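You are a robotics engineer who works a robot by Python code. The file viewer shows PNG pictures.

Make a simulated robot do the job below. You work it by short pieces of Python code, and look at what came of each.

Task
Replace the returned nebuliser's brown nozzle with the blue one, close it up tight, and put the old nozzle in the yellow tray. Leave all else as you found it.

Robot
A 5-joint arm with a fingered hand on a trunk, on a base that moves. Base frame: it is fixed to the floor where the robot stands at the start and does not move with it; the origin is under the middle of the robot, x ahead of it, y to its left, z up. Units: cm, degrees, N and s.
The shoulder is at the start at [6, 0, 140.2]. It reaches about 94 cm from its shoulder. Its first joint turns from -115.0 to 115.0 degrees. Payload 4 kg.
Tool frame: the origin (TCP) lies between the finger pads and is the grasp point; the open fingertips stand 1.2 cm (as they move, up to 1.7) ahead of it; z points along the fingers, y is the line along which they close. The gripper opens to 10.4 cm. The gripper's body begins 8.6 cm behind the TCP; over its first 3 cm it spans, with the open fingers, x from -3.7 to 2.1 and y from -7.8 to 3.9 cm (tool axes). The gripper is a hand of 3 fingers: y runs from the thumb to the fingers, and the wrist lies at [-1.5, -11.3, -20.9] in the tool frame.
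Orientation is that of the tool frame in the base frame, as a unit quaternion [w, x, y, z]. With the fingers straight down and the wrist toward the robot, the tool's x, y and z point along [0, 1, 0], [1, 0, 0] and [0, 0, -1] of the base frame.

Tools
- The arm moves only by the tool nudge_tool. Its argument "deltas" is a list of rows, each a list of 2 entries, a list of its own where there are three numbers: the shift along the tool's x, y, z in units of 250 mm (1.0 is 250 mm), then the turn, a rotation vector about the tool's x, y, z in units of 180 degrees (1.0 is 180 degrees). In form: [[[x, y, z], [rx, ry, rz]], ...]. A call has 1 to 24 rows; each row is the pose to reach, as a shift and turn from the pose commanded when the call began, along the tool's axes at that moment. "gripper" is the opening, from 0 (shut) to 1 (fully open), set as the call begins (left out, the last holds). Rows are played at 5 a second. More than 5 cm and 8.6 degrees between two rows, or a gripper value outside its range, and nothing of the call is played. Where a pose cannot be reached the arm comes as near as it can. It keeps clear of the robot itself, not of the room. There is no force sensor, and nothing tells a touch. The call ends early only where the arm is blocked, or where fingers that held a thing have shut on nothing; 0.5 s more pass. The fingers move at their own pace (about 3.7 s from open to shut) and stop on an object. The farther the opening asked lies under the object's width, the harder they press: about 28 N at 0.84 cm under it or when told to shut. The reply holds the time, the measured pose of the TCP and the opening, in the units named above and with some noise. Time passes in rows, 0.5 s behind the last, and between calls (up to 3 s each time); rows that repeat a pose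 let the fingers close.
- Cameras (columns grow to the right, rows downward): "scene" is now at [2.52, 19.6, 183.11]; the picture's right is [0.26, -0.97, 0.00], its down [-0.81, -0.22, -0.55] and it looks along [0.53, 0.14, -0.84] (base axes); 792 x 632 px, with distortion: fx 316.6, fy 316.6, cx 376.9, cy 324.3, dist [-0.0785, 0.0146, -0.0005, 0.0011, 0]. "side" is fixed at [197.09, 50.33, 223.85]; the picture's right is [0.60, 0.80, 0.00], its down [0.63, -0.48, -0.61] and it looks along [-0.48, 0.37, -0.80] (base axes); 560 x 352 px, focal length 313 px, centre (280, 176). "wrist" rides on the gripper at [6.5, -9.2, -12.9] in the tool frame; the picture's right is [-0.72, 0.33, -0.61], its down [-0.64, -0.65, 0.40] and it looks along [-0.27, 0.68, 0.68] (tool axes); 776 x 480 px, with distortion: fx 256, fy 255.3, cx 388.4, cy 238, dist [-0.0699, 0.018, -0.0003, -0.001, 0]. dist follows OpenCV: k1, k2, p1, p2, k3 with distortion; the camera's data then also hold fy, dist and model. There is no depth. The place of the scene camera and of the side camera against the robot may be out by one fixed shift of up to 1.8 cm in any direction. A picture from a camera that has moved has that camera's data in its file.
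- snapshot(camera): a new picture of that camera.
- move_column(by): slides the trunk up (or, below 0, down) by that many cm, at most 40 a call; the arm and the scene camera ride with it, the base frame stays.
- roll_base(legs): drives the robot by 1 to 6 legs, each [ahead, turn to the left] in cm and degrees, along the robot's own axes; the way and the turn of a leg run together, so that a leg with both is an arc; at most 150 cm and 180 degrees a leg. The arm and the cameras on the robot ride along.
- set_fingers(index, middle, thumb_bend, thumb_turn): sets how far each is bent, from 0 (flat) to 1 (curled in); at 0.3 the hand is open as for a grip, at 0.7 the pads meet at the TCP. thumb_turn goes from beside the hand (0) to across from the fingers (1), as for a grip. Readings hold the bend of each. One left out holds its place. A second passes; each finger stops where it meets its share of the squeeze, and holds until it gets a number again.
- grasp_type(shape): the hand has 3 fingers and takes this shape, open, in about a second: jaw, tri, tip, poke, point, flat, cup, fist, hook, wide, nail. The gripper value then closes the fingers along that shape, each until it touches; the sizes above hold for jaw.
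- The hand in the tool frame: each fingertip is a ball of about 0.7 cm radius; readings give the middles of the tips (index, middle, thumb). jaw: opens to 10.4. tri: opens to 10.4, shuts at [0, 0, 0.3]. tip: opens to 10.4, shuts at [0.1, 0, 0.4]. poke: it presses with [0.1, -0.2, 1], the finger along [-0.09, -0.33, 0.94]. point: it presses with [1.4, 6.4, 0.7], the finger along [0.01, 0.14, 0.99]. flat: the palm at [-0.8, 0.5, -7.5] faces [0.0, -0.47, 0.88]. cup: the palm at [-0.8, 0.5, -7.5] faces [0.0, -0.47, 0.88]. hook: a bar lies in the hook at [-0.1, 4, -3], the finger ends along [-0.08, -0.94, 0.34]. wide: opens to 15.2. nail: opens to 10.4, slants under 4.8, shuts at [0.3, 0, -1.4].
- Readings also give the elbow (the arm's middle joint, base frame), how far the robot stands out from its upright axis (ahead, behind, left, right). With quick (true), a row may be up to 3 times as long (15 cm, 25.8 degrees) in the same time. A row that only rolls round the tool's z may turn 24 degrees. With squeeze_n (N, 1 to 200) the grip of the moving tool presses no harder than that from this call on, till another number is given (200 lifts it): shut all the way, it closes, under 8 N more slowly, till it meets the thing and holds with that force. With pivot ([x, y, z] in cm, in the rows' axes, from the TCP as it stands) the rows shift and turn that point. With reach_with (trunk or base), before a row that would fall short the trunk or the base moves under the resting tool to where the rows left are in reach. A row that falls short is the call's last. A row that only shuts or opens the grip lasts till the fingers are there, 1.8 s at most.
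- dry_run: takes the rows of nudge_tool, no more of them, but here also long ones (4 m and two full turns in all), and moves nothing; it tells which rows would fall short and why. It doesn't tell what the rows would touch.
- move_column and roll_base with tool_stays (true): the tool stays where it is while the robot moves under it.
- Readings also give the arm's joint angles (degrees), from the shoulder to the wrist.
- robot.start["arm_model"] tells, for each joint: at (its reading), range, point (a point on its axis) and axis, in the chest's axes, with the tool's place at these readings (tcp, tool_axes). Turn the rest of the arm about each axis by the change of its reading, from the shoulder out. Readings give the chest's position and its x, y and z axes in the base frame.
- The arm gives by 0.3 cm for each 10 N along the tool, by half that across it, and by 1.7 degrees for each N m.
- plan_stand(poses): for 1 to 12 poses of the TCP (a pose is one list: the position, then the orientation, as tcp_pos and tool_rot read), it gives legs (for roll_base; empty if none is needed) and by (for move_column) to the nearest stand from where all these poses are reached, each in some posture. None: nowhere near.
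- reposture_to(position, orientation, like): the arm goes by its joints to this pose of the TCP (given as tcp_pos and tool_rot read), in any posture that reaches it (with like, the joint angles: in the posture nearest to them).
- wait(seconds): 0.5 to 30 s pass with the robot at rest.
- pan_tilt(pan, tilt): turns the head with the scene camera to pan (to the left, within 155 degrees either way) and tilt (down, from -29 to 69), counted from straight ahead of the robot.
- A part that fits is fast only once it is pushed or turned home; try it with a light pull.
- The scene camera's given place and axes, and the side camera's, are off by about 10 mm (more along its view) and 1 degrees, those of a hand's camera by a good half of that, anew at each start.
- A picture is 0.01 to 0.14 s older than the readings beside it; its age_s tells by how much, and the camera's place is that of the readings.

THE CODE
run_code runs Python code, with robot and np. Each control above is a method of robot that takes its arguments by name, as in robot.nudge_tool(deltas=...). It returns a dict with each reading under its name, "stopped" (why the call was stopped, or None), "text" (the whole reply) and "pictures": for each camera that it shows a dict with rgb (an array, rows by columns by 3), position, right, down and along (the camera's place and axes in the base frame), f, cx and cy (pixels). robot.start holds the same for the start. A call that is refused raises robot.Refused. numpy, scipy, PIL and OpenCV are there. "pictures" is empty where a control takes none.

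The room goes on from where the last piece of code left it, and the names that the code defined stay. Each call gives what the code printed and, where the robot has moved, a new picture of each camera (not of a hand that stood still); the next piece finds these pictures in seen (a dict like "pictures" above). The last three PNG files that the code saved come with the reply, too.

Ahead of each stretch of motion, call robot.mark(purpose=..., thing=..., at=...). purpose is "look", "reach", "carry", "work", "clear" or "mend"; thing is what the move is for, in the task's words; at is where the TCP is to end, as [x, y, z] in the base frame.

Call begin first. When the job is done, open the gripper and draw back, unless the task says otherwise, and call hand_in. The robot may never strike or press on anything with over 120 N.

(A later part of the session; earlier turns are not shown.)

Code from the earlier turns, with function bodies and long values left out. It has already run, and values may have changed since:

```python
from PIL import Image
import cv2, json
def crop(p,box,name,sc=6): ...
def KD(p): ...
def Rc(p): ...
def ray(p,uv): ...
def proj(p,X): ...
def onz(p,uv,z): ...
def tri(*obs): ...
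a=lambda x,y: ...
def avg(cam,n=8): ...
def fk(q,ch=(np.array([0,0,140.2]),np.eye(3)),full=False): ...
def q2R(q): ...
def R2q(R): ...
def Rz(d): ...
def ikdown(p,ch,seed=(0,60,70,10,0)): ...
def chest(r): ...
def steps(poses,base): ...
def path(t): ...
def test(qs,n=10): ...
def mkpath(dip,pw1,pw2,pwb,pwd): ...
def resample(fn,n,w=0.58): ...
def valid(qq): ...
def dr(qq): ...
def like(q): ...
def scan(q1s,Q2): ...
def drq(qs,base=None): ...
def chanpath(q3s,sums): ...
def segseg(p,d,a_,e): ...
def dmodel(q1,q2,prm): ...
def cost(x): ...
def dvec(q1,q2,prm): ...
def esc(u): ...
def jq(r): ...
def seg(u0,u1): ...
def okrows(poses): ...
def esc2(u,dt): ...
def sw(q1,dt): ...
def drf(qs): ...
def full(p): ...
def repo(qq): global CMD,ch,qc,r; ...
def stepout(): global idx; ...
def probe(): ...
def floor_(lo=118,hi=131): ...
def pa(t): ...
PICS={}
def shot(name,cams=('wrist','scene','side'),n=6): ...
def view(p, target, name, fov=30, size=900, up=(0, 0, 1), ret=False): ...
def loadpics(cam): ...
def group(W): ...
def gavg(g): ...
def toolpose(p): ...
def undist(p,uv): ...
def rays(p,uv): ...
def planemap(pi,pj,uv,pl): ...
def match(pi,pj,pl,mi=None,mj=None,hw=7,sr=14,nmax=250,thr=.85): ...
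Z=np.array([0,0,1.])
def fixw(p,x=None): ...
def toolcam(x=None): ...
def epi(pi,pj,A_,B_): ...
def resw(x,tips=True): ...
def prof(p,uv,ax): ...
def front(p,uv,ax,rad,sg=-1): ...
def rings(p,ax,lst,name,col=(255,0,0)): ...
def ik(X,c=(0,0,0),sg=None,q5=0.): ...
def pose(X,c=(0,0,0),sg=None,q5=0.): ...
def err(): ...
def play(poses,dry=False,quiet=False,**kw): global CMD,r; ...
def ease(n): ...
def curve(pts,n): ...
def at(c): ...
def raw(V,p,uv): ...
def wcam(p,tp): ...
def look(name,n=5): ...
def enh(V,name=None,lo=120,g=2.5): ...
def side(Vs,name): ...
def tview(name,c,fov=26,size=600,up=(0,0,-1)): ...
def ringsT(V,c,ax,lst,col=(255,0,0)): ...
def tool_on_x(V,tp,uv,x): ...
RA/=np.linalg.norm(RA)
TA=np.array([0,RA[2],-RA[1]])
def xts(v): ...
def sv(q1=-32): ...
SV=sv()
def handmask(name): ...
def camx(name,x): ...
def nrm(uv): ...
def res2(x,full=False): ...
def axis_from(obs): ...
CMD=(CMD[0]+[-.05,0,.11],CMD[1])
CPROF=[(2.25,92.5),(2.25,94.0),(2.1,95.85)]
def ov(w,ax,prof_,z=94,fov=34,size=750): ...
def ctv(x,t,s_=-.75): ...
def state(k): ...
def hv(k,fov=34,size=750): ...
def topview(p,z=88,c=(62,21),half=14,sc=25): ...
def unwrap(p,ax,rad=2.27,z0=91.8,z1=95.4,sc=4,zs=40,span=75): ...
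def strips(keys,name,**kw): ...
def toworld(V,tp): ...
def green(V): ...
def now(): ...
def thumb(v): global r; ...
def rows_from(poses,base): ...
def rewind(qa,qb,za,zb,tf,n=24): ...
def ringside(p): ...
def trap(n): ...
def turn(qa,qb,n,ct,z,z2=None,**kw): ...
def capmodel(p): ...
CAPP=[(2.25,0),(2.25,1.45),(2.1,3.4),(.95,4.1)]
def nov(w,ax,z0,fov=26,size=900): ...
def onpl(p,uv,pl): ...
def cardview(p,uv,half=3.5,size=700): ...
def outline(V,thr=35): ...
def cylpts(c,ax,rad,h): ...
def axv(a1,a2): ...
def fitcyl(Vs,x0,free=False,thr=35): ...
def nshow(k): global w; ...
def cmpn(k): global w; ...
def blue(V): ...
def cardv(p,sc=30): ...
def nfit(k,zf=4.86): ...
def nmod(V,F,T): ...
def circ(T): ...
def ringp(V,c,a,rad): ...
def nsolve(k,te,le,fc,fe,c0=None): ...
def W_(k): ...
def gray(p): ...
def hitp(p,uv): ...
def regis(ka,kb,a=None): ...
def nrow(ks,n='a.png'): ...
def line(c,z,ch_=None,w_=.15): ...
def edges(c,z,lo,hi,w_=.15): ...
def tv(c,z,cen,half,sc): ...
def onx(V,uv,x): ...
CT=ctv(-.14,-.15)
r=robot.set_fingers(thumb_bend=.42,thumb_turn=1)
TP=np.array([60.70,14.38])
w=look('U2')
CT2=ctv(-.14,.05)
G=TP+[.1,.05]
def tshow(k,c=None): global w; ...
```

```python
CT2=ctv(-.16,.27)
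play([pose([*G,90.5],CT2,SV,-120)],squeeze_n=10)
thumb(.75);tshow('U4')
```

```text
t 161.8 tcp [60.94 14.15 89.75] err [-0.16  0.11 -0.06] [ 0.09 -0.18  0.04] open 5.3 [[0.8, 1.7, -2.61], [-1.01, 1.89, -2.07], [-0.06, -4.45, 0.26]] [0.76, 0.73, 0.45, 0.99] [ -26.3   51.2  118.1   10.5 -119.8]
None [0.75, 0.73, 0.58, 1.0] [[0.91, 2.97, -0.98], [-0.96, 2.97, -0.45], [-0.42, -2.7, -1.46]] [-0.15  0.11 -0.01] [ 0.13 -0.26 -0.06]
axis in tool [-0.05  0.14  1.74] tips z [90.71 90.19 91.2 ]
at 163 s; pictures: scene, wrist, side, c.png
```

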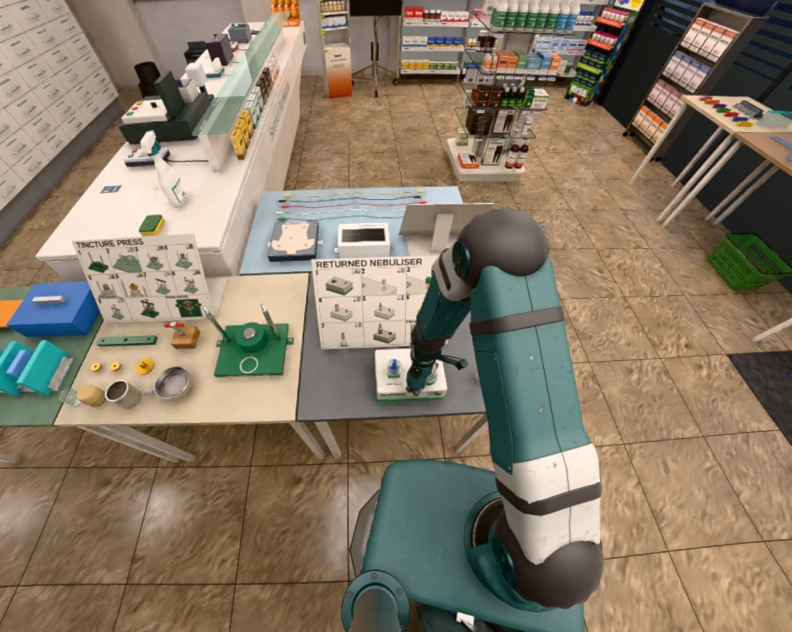

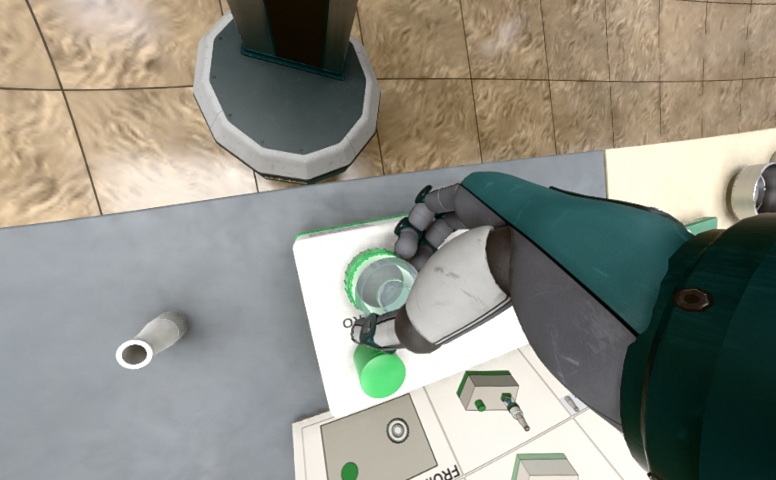

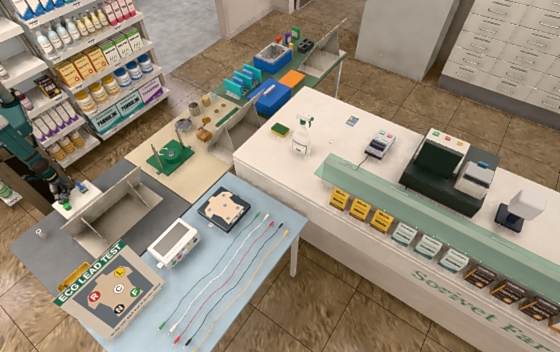

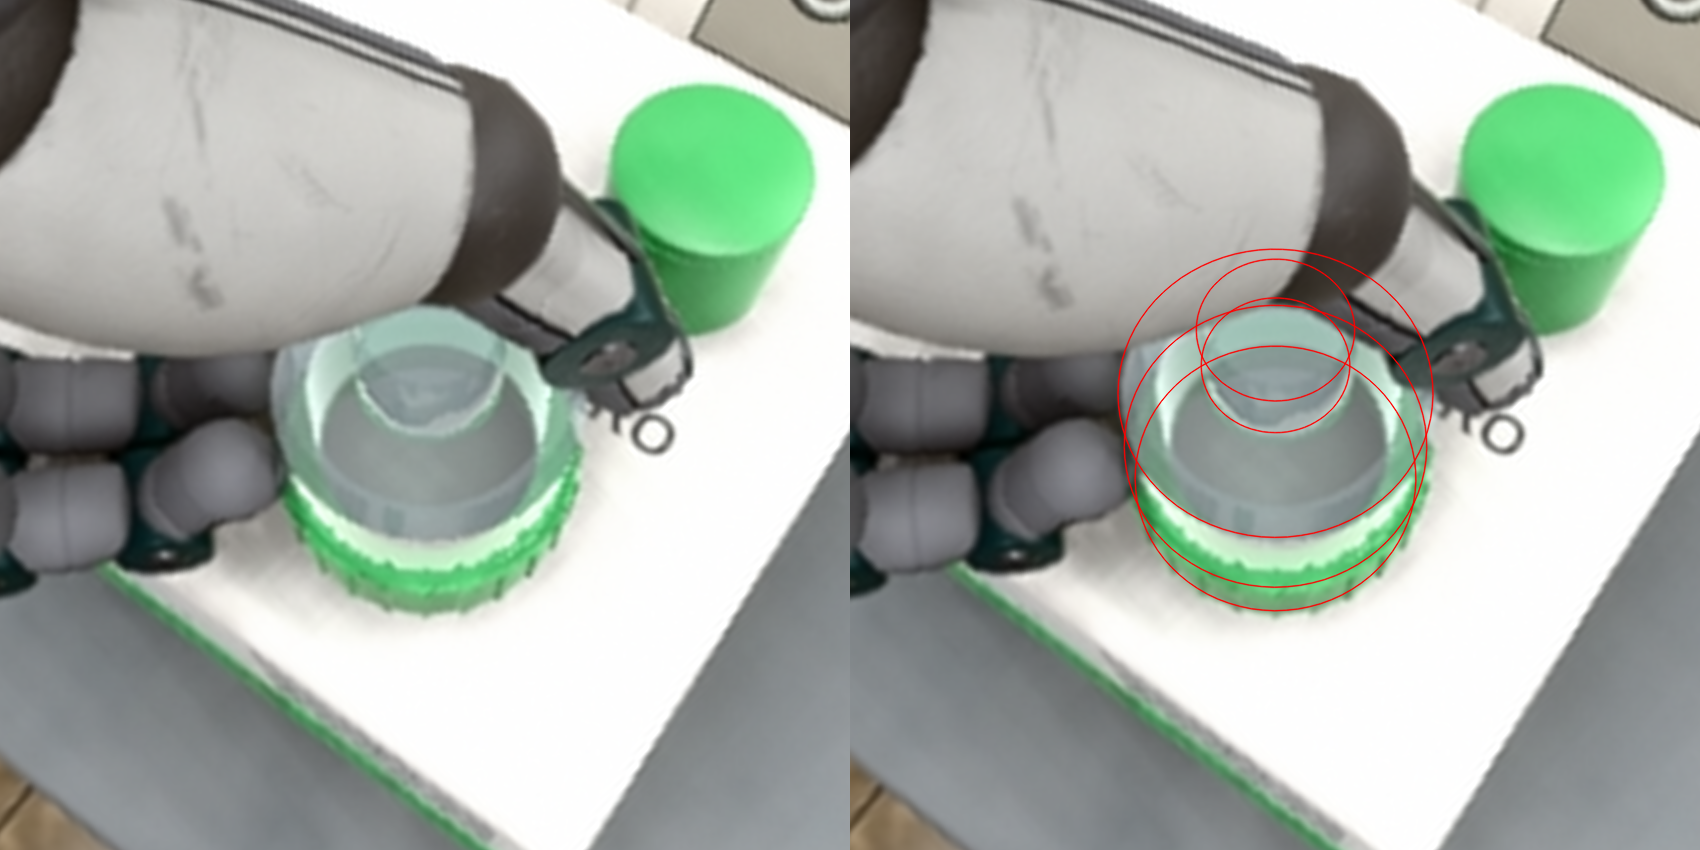

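```python
TB=ctv(-.02,.10,1.74);AX=np.array([59.85,24.34]);G=AX+[.1,.0]
robot.mark(purpose='carry',thing="nebuliser's screw top",at=pose([*AX,93.4],TB,SV,-168)[0].round(1).tolist())
X0=at(TB);C=curve([X0,X0+[0,.1,4],[60.5,16.6,95.9],[60.1,21.3,97.1],[*G,96.2]],13);e_=np.clip((np.arange(1,14)-3)/10,0,1);e_=.4*e_+.6*(3*e_**2-2*e_**3)
ps=[pose(c,TB,SV,-120-48*e) for c,e in zip(C,e_)];print(steps(ps,CMD).max(0))
play(ps,dry=True);print(xts(r['fingertips']))
w=look('U5')
def cm(k,p,fov=30,size=800): c,a=capmodel(p);return ringsT(tview(k,ctv(0,.1,.3),fov,size,up=-RA),c,a,CAPP)
side([cm(k,[-.02,.1,1.74,0,0]) for k in ('U4','U5')],'a.png')
V=view(w,(*AX,95),None,32,800);side([V,ringsT(V,(*AX,0),Z,[(.58,95.5),(1.6,93.55),(2.25,96.2)],(255,255,0))],'b.png')
```

```text
[1.86 8.07]
t 166.3 tcp [60.05 24.36 97.94] err [ 0.05  0.13 -0.2 ] [ 0.18 -0.24  0.19] open 4.12 [[0.91, 1.78, -2.57], [-0.97, 2.25, -1.98], [-0.32, -2.8, 0.39]] [0.75, 0.72, 0.59, 1.0] [ -36.6   39.1  119.8   20.8 -168.1]
[[ 0.91  2.97 -0.98]
 [-0.97  2.99 -0.23]
 [-0.32 -2.47 -1.37]]
at 166 s; pictures: scene, wrist, side, a.png, b.png
```

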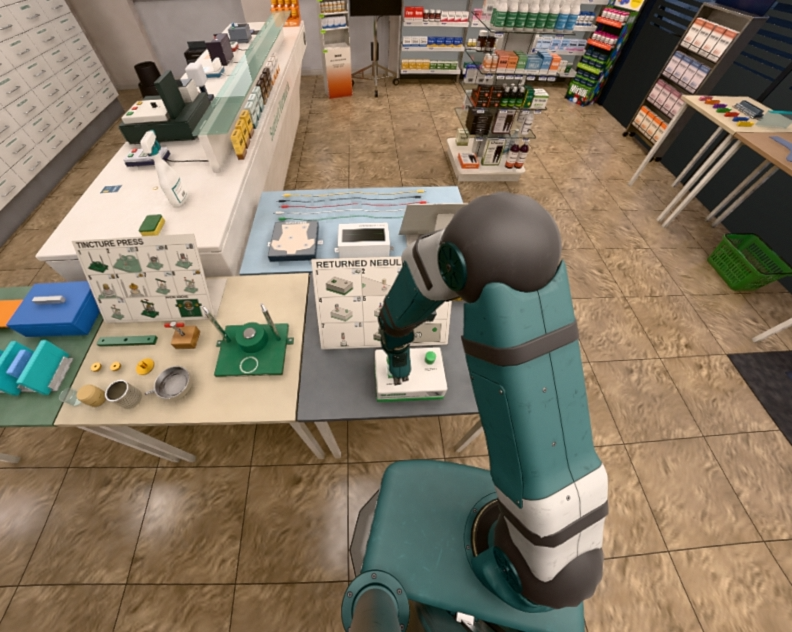

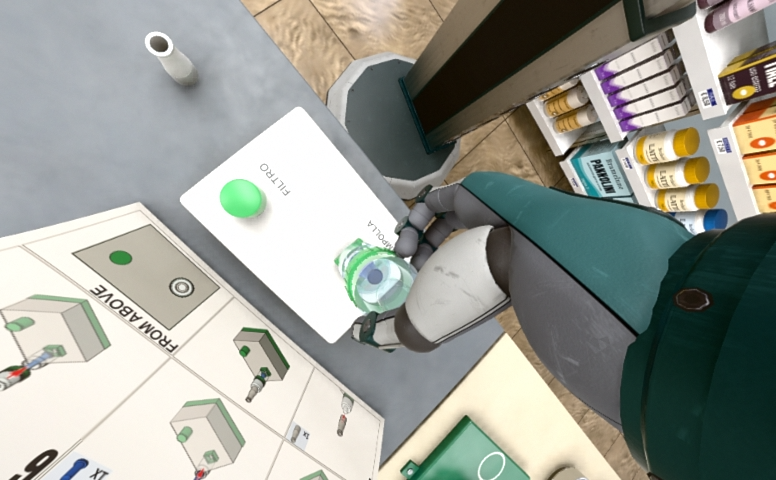

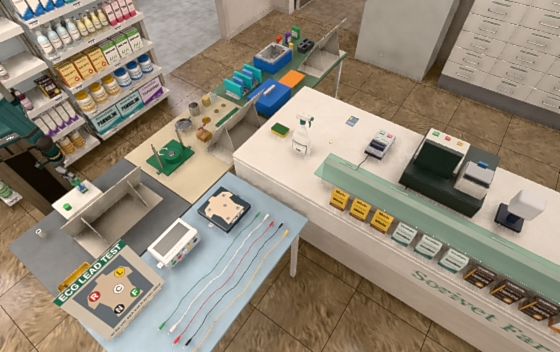

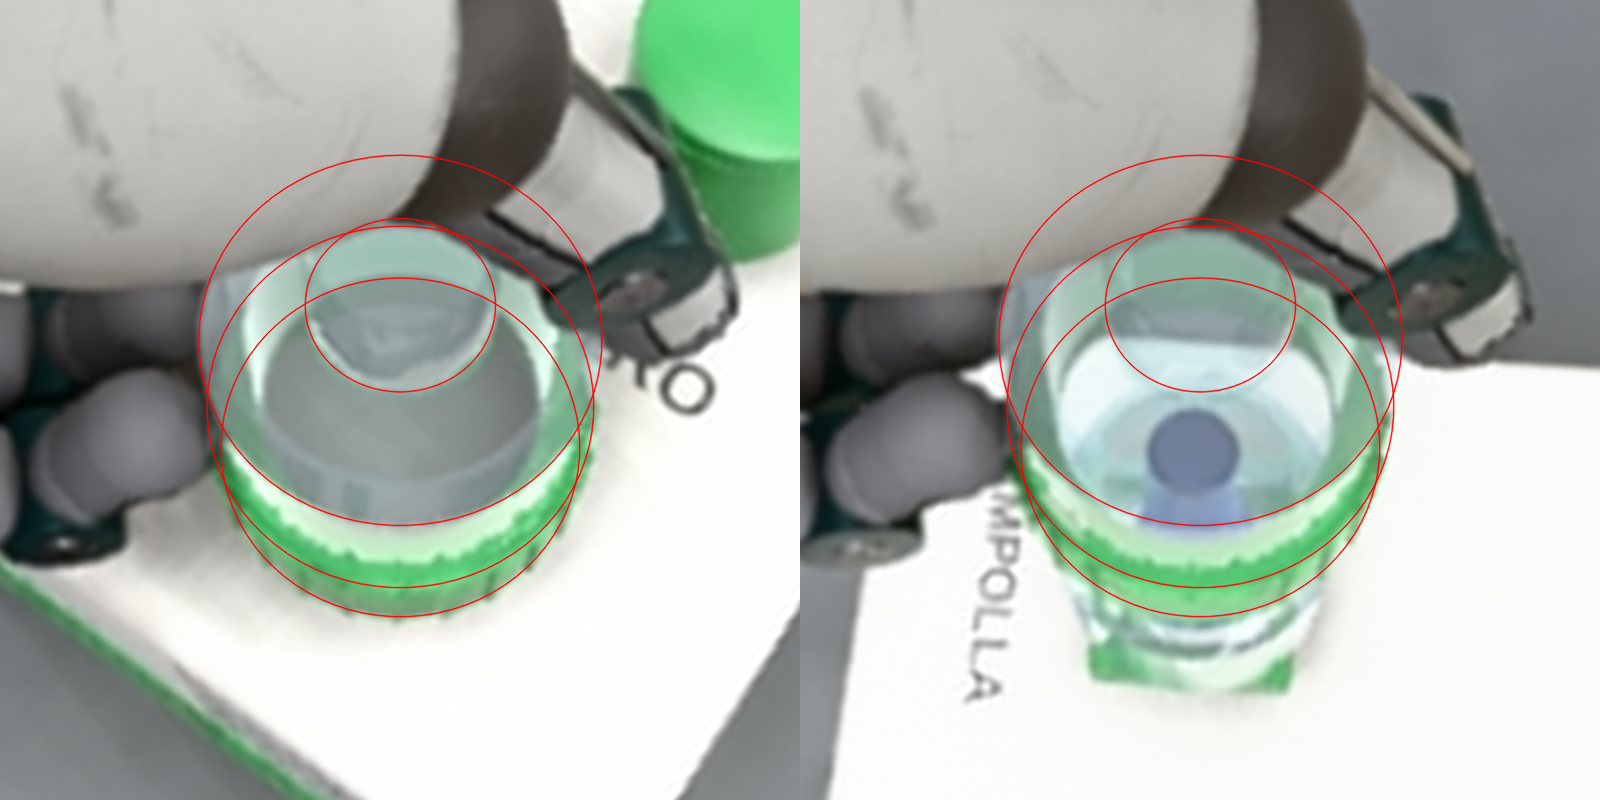

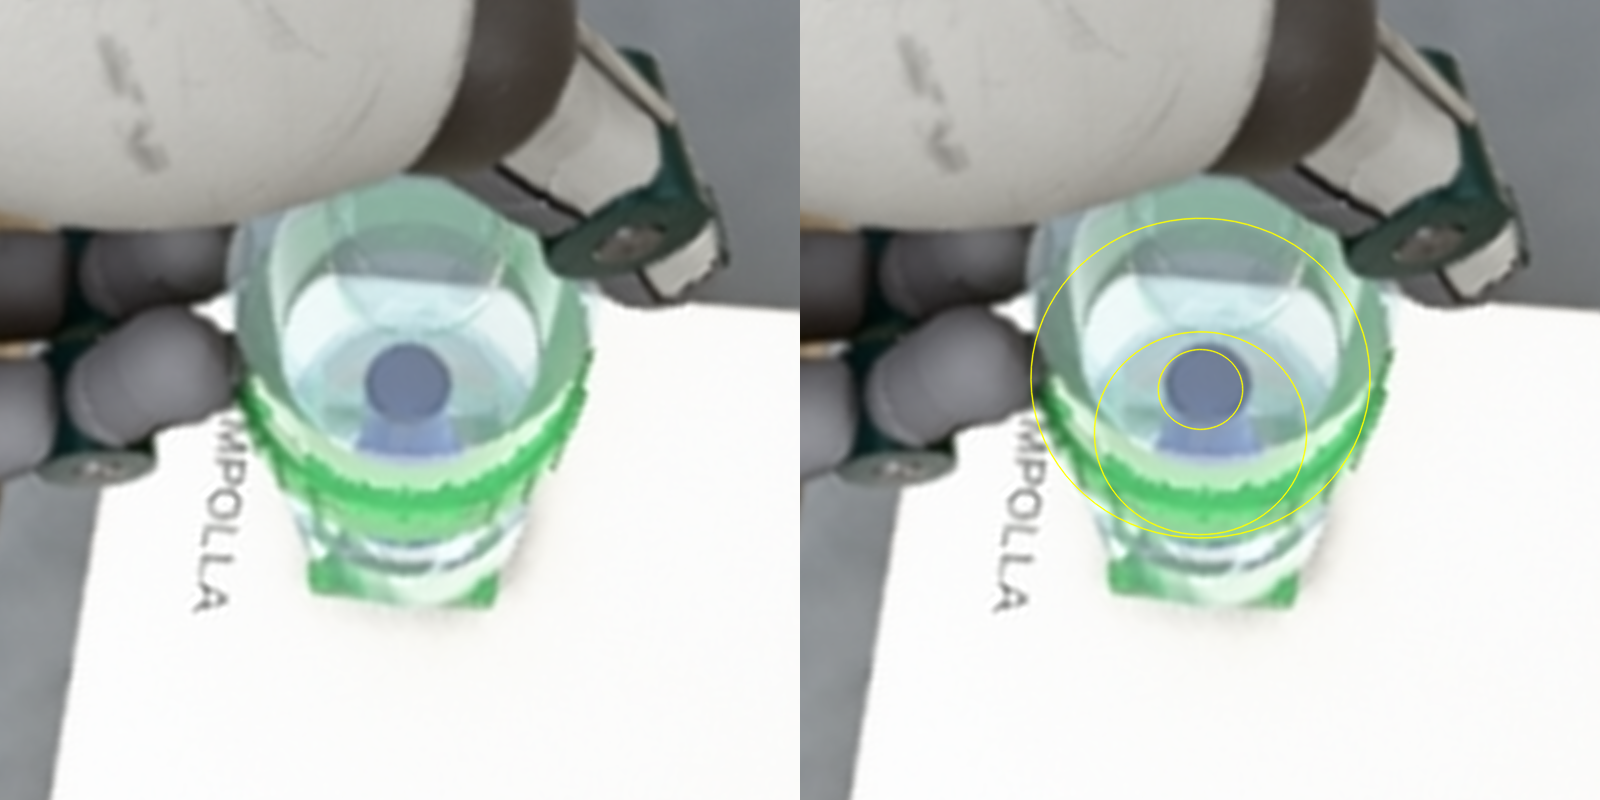

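```python
AX=np.array([59.87,24.40]);TB=ctv(.04,.21,1.78);G=AX+[.03,-.03]
play([pose(c,TB,SV,-168) for c in curve([at(TB),[*G,94.6],[*G,93.3]],7)]);print(xts(r['fingertips']))
def sshow(k,p=(0,.16,1.78,0,0),ref='U5'):
    global w
    w=look(k);P,R=w['tp'];print('bottom',P+R@TB,xts(r['fingertips']).round(2).tolist())
    side([cm(ref,p),cm(k,p)],'a.png')
sshow('U6')
```

```text
t 168.2 tcp [60.07 24.49 95.08] err [-0.04  0.02  0.05] [ 0.18 -0.24 -0.13] open 4.06 [[0.76, 1.66, -2.64], [-1.0, 2.09, -2.2], [-0.32, -2.8, 0.39]] [0.76, 0.73, 0.59, 1.0] [ -36.7   43.2  118.7   17.8 -167.8]
[[ 0.76  2.91 -1.11]
 [-1.    2.99 -0.5 ]
 [-0.32 -2.47 -1.37]]
bottom [59.86 24.4  93.35] [[0.76, 2.91, -1.11], [-1.0, 2.99, -0.5], [-0.32, -2.47, -1.37]]
at 168 s; pictures: scene, wrist, side, a.png
```

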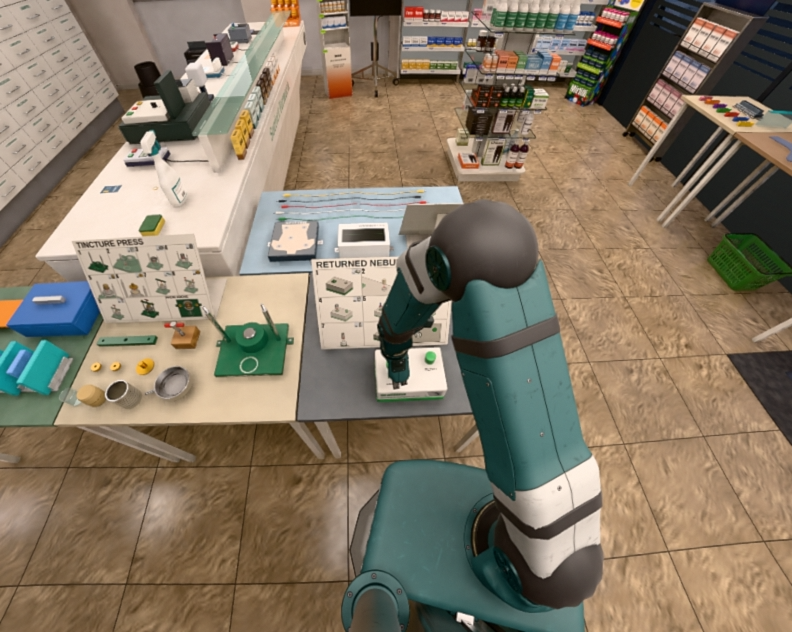

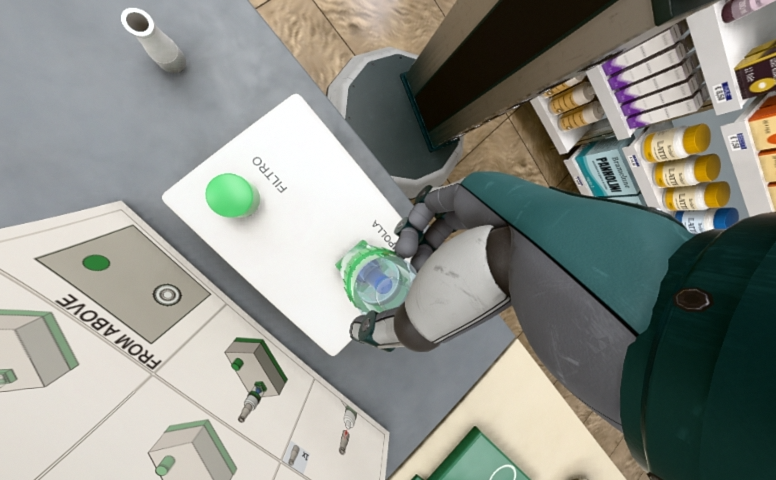

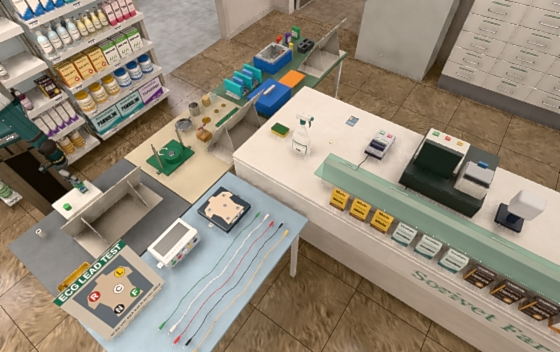

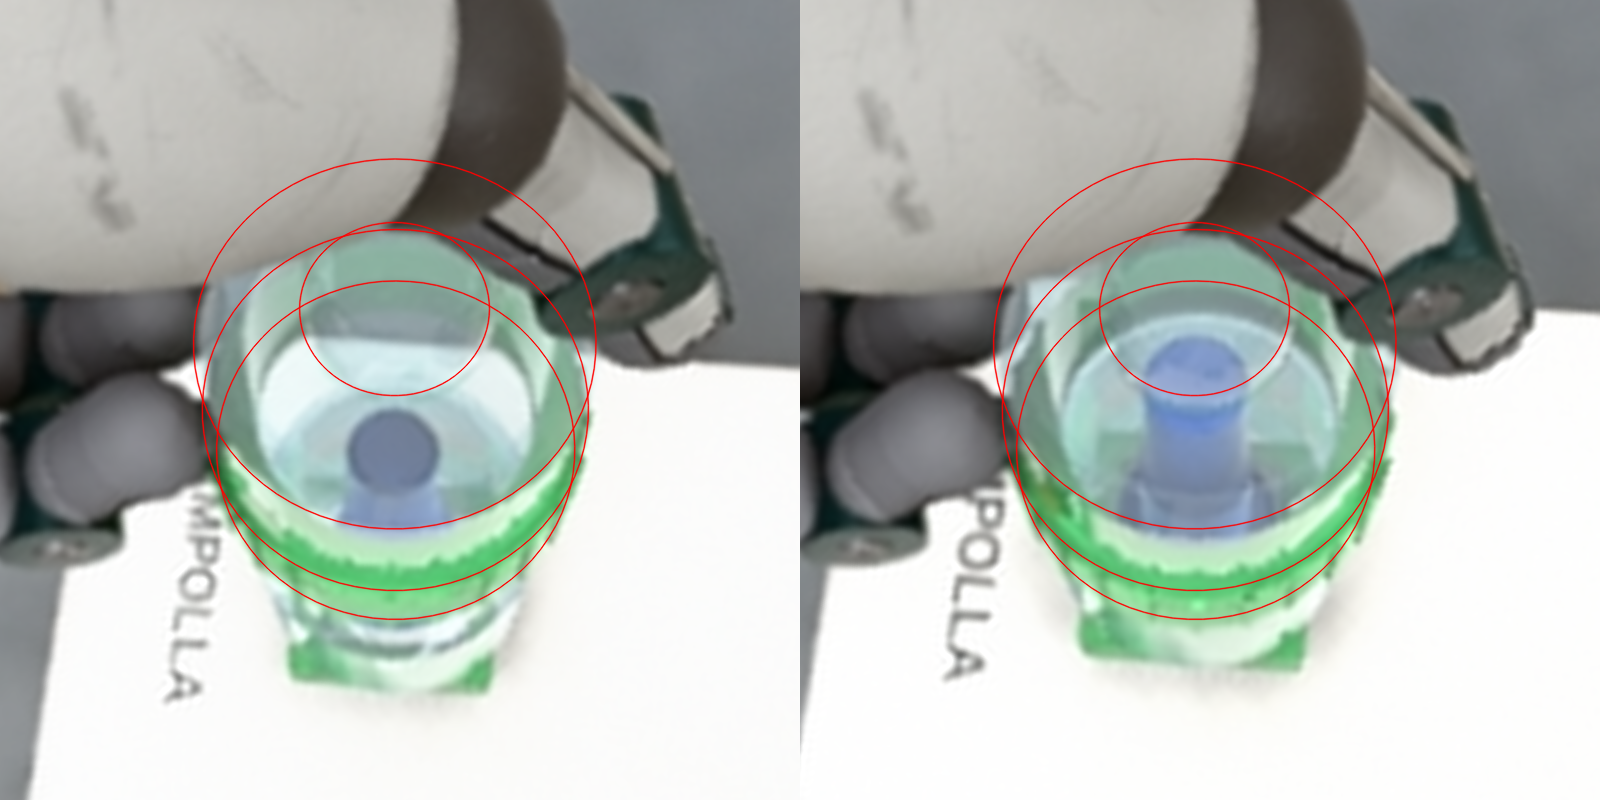

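```python
robot.mark(purpose='work',thing="nebuliser's screw top",at=pose([*AX,92.8],TB,SV,168)[0].round(1).tolist())
def turn(qa,qb,n,ct,z,z2=None,off=(.03,-.02),**kw):
    X0=at(ct);e_=trap(n);z2=z if z2 is None else z2
    return play([pose(X0+(np.array([*(AX+off),z])-X0)*min(1,(i+1)/2)+[0,0,(z2-z)*e_[i]],ct,SV,qa+(qb-qa)*e_[i]) for i in range(n)],**kw)
turn(-168,-18,21,TB,93.15,92.93,dry=True)
sshow('U7');PICS['U7']['side']=avg('side',8)
side([ringside(PICS[k]['side'])[0] for k in ('A','U7')],'b.png')
for k in ('A','U7'): print(ringside(PICS[k]['side'])[1])
```

```text
t 172.9 tcp [59.8  24.19 94.71] err [0.07 0.01 0.08] [ 0.11 -0.16 -0.03] open 4.16 [[0.76, 1.66, -2.64], [-0.98, 2.06, -2.21], [-0.31, -2.95, 0.5]] [0.76, 0.73, 0.6, 1.0] [-33.1  49.1 104.4  26.3 -18. ]
bottom [59.97 24.4  93.02] [[0.76, 2.91, -1.11], [-0.98, 2.98, -0.53], [-0.31, -2.66, -1.38]]
[59. 62. 63. 63. 61. 58. 54. 49. 43. 37. 31. 26. 21. 17.]
[32. 32. 30. 28. 25. 22. 18. 15. 12.  9.  7.  5.  4.  3.]
at 173 s; pictures: scene, wrist, side, a.png, b.png
```

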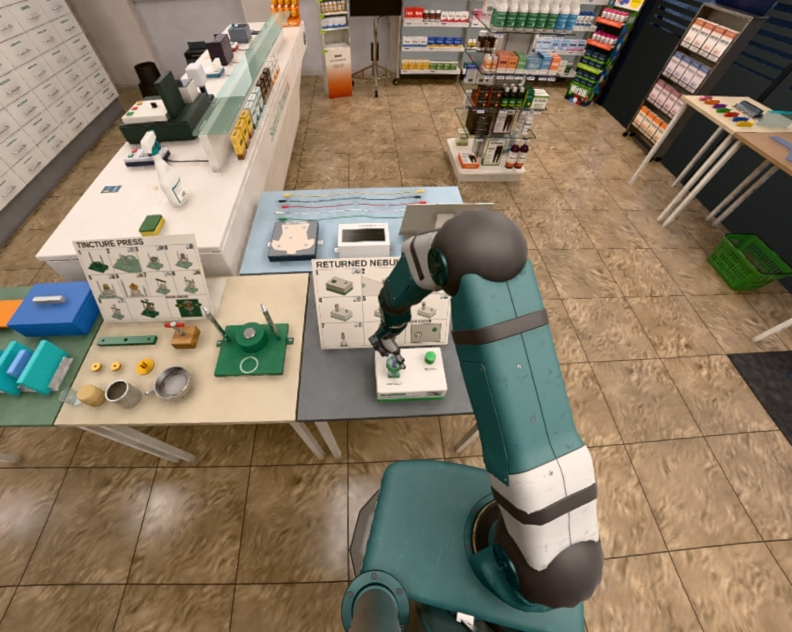

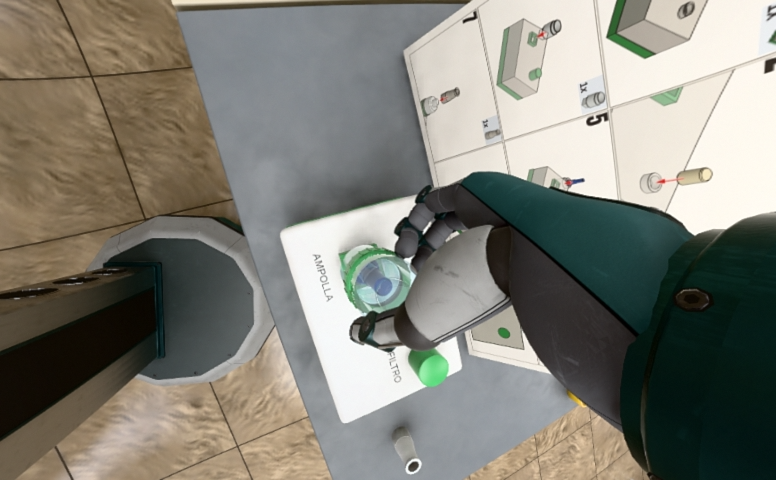

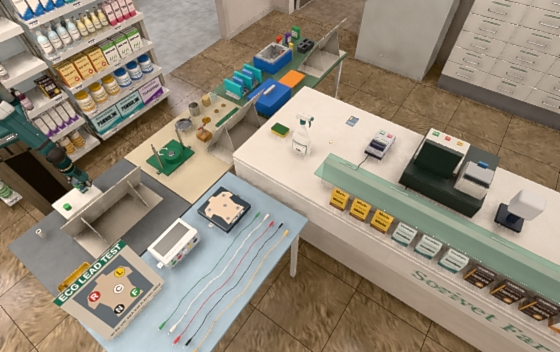

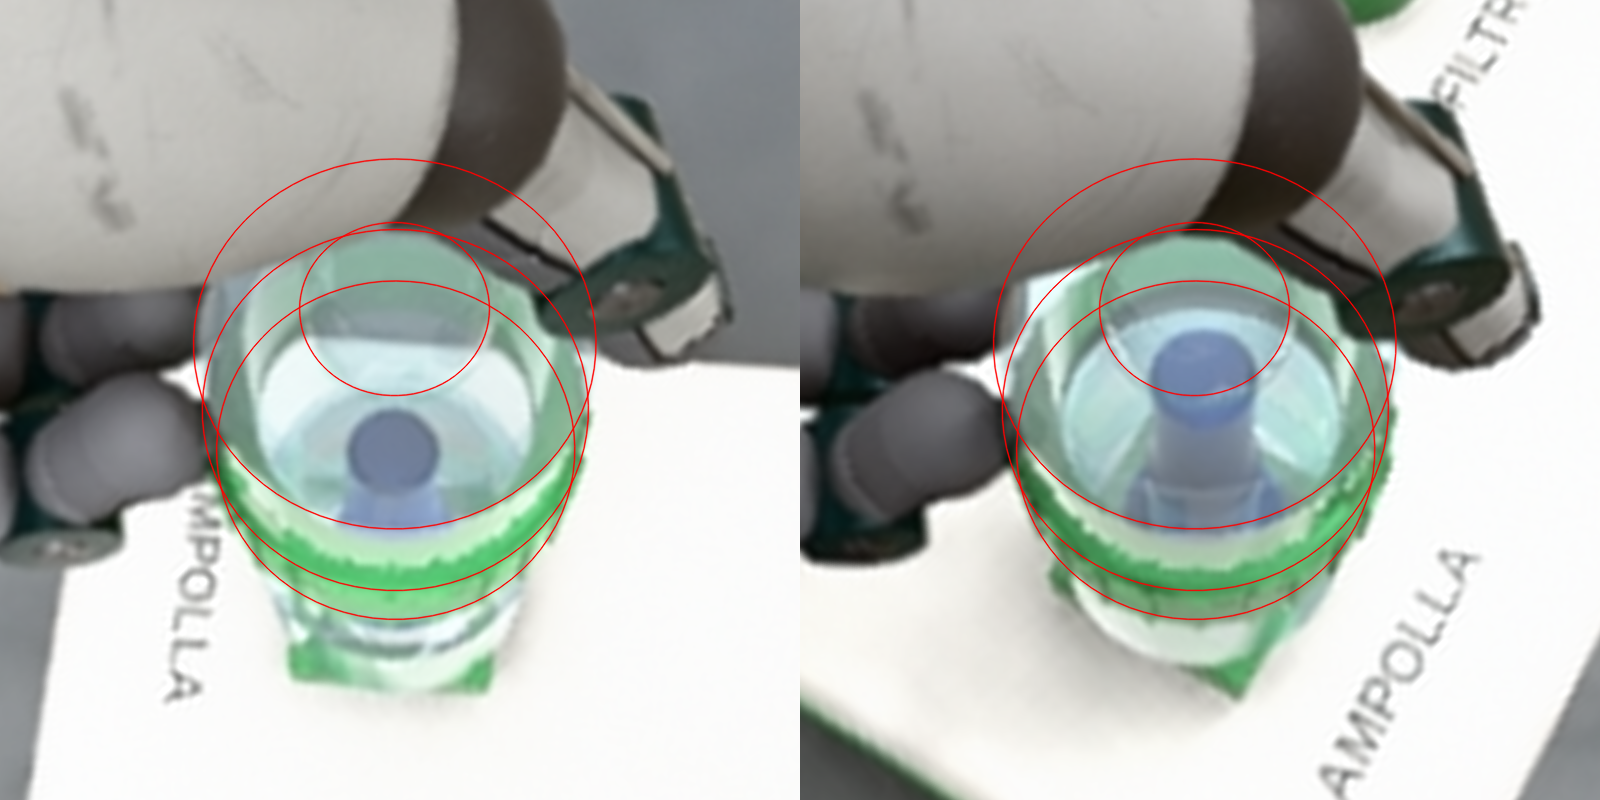

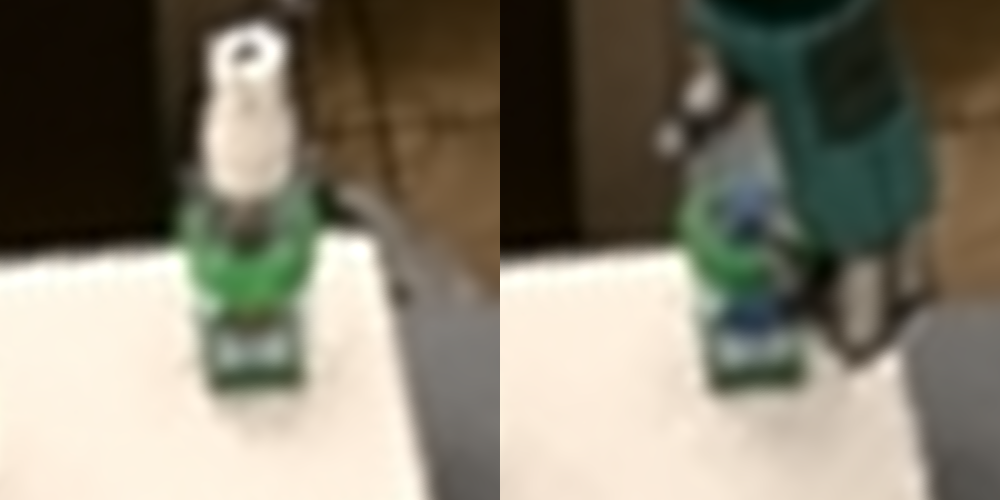

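```python
turn(-18,168,24,TB,92.9,92.62,dry=True,off=(0,-.02))
sshow('U8');PICS['U8']['side']=avg('side',8)
side([ringside(PICS[k]['side'])[0] for k in ('A','U8')],'b.png')
for k in ('A','U8'): print(ringside(PICS[k]['side'])[1])
def ribs(k,p=(0,.16,1.78)):
    c=wcam(PICS[k]['wrist'],(np.zeros(3),np.eye(3)));A=np.radians(np.arange(-80,80,.125));h=np.arange(1.9,-.5,-.02);aa,hh=np.meshgrid(A,h)
    X=ctv(*p)+2.3*(np.cos(aa).reshape(-1,1)*[1,0,0]-np.sin(aa).reshape(-1,1)*TA)-hh.reshape(-1,1)*RA
    uv=proj(c,X).reshape(*aa.shape,2).astype(np.float32);return np.clip(cv2.remap(np.array(c['rgb'],np.float32),uv[...,0],uv[...,1],cv2.INTER_CUBIC),0,255).astype(np.uint8)
Image.fromarray(np.vstack([ribs(k) for k in ('U4','U5','U6','U7','U8')])).save('c.png')
```

```text
Traceback (most recent call last):
  File "code136", line 1, in <module>
    turn(-18,168,24,TB,92.9,92.62,dry=True,off=(0,-.02))
    ~~~~^^^^^^^^^^^^^^^^^^^^^^^^^^^^^^^^^^^^^^^^^^^^^^^^
  File "code135", line 4, in turn
    return play([pose(X0+(np.array([*(AX+off),z])-X0)*min(1,(i+1)/2)+[0,0,(z2-z)*e_[i]],ct,SV,qa+(qb-qa)*e_[i]) for i in range(n)],**kw)
  File "code45", line 24, in play
    r=robot.nudge_tool(deltas=rows,**kw); CMD=ps[-1]
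Refused: row 3 steps farther than a row can; nothing moved
at 173 s; pictures: scene, wrist, side
```

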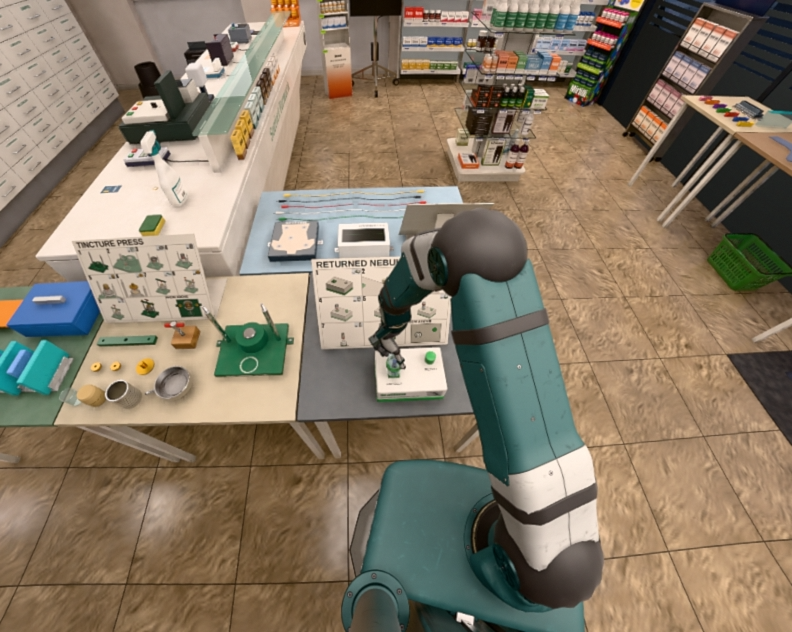

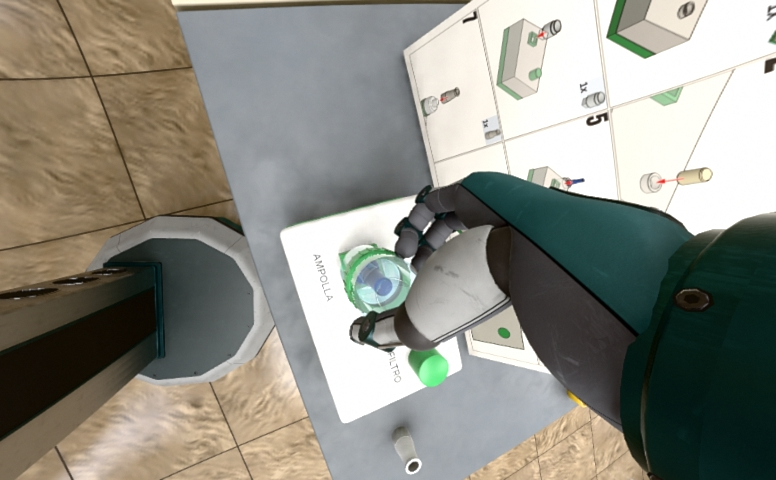

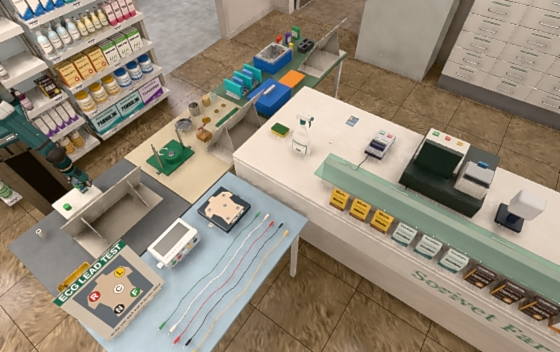

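```python
turn(-18,168,24,TB,92.9,92.62,dry=True,off=(0,-.02),quick=True)
sshow('U8');PICS['U8']['side']=avg('side',8)
side([ringside(PICS[k]['side'])[0] for k in ('A','U8')],'b.png')
for k in ('A','U8'): print(ringside(PICS[k]['side'])[1])
def ribs(k,p=(0,.16,1.78)):
    c=wcam(PICS[k]['wrist'],(np.zeros(3),np.eye(3)));A=np.radians(np.arange(-80,80,.125));h=np.arange(1.9,-.5,-.02);aa,hh=np.meshgrid(A,h)
    X=ctv(*p)+2.3*(np.cos(aa).reshape(-1,1)*[1,0,0]-np.sin(aa).reshape(-1,1)*TA)-hh.reshape(-1,1)*RA
    uv=proj(c,X).reshape(*aa.shape,2).astype(np.float32);return np.clip(cv2.remap(np.array(c['rgb'],np.float32),uv[...,0],uv[...,1],cv2.INTER_CUBIC),0,255).astype(np.uint8)
Image.fromarray(np.vstack([ribs(k) for k in ('U4','U5','U6','U7','U8')])).save('c.png')
```

```text
t 177.9 tcp [59.98 24.56 94.4 ] err [-0.03  0.04  0.22] [ 0.23 -0.32  0.25] open 4.18 [[0.76, 1.76, -2.6], [-0.98, 2.06, -2.21], [-0.21, -2.9, 0.56]] [0.76, 0.73, 0.6, 1.0] [-34.9  43.6 119.7  16.3 167.8]
bottom [59.85 24.43 92.83] [[0.76, 2.97, -1.02], [-0.98, 2.98, -0.53], [-0.21, -2.65, -1.3]]
[59. 62. 63. 63. 61. 58. 54. 49. 43. 37. 31. 26. 21. 17.]
[53. 55. 55. 53. 50. 45. 39. 33. 27. 21. 16. 11.  8.  6.]
at 178 s; pictures: scene, wrist, side, a.png, b.png, c.png
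```

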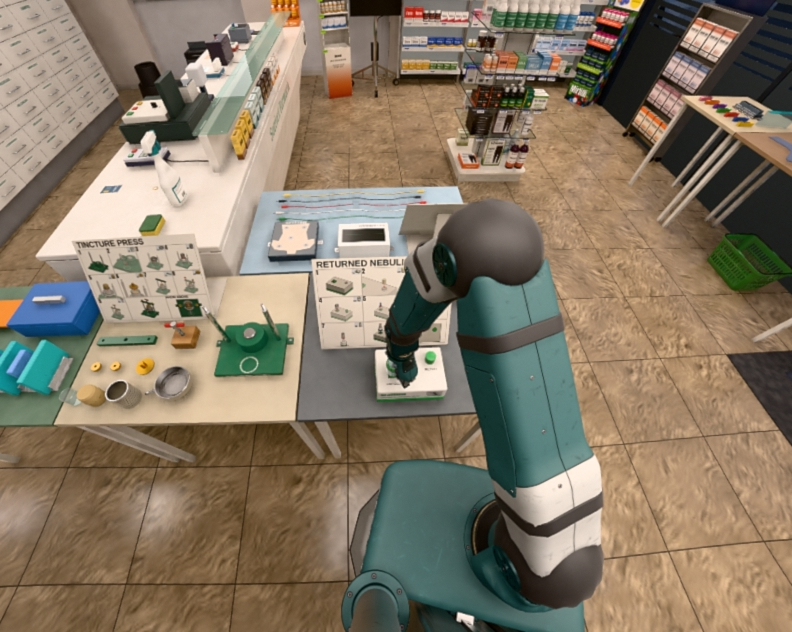

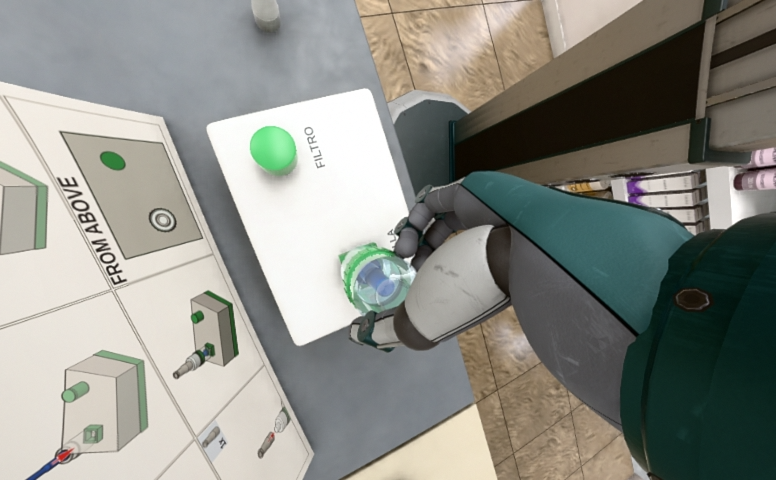

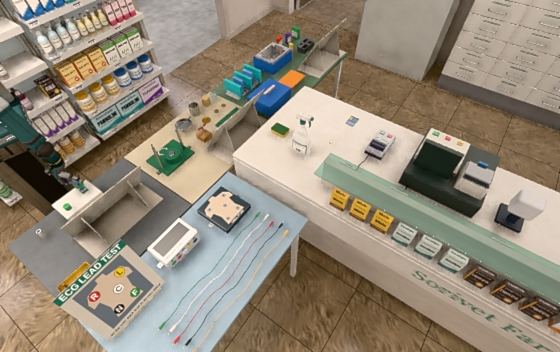

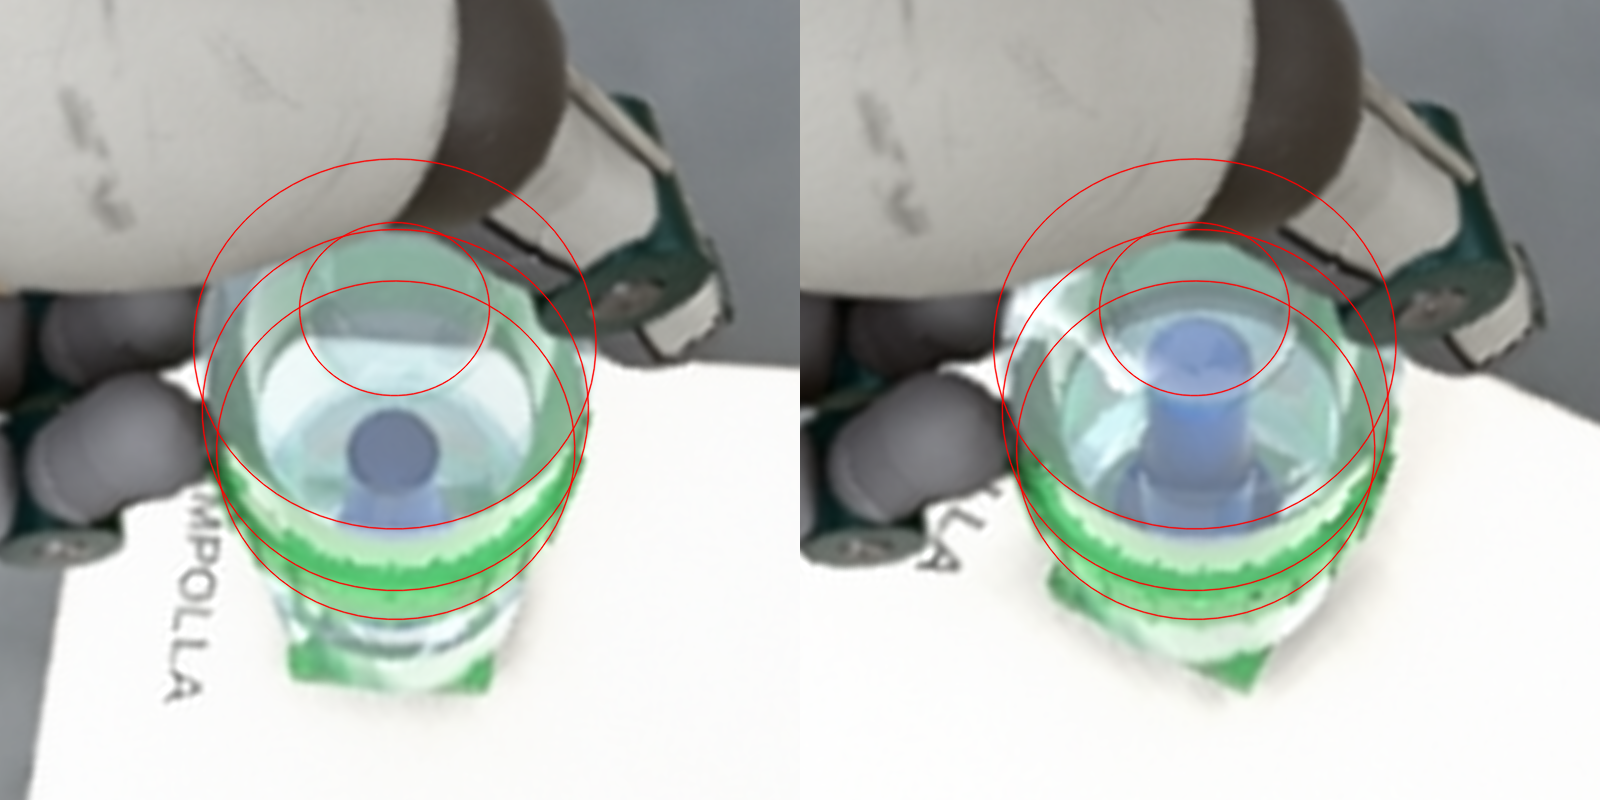

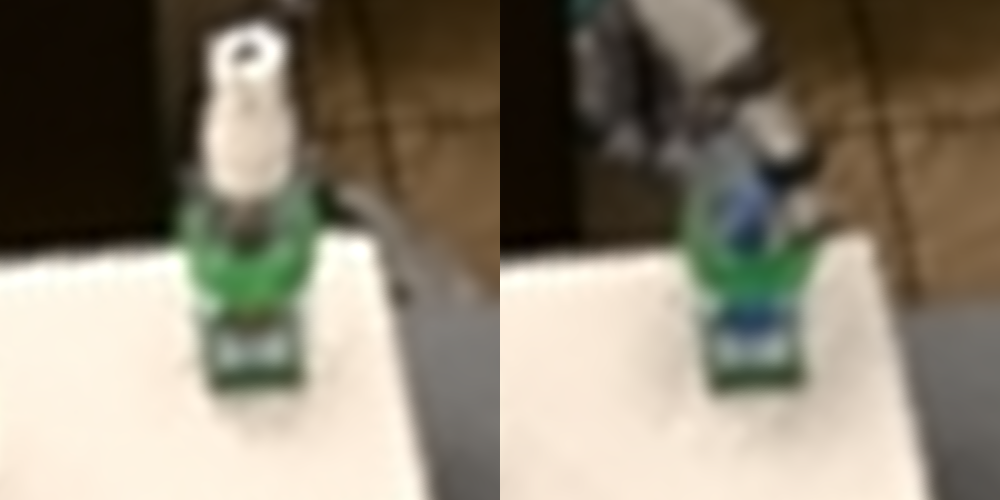

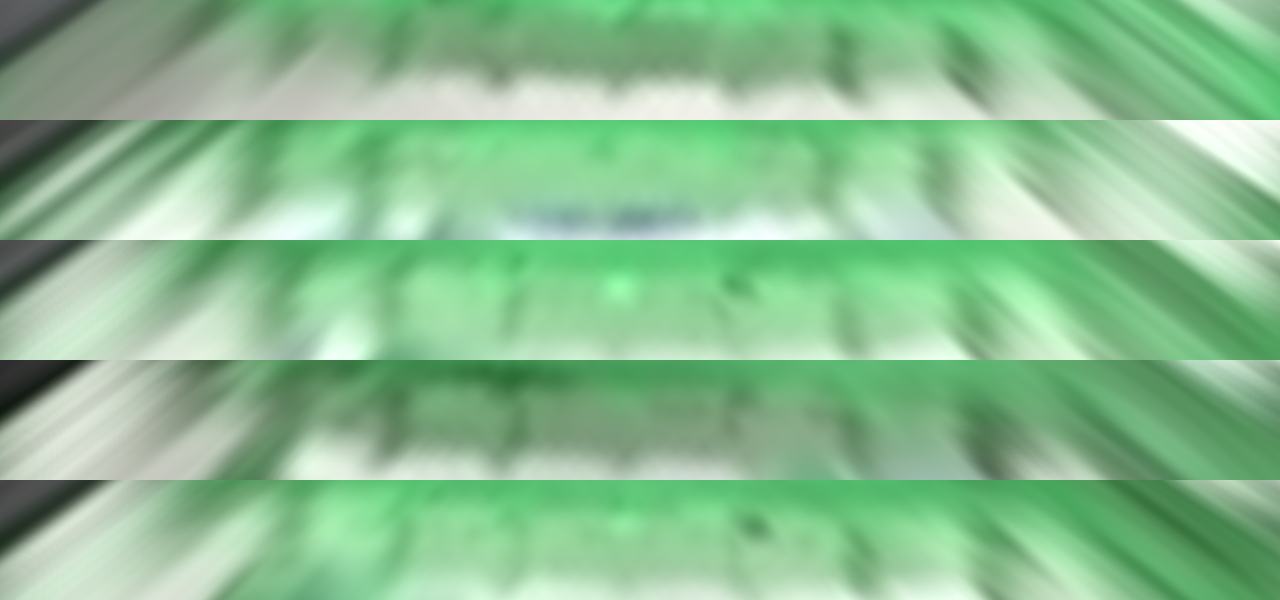

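```python
thumb(.38)
look('U9')
assert xts(r['fingertips'])[2,1]<-3.3
rewind(168,-168,95.15,95.05,.12);print(xts(r['fingertips']))
w=look('U10');state('U10');PICS['U10']['side']=avg('side',8);print(ringside(PICS['U10']['side'])[1])
side([ov(W_(k),AX,CPROF) for k in ('K0','U10')],'a.png')
```

```text
None [0.76, 0.73, 0.37, 0.99] [[0.75, 2.96, -1.06], [-0.98, 2.98, -0.53], [-0.02, -4.43, -3.01]] [-0.07 -0.08 -0.1 ] [ 0.05 -0.08  0.15]
t 184.1 tcp [60.02 24.36 94.3 ] err [-0.11  0.   -0.03] [-0.    0.    0.27] open 5.82 [[0.75, 1.73, -2.63], [-0.98, 2.06, -2.21], [-0.01, -4.97, 0.28]] [0.76, 0.73, 0.37, 1.0] [ -36.6   44.5  118.4   17.1 -168.2]
[[ 0.75  2.96 -1.06]
 [-0.98  2.98 -0.53]
 [-0.01 -4.14 -2.77]]
U10 axis in tool [-0.05  0.02  0.27] tips r [3.05 3.09 4.16] z [95.33 94.8  97.04] 
 [[0.75, 2.96, -1.06], [-0.98, 2.98, -0.53], [-0.01, -4.14, -2.77]]
[51. 53. 53. 51. 48. 43. 38. 32. 26. 20. 15. 10.  7.  5.]
at 184 s; pictures: scene, wrist, side, a.png
```

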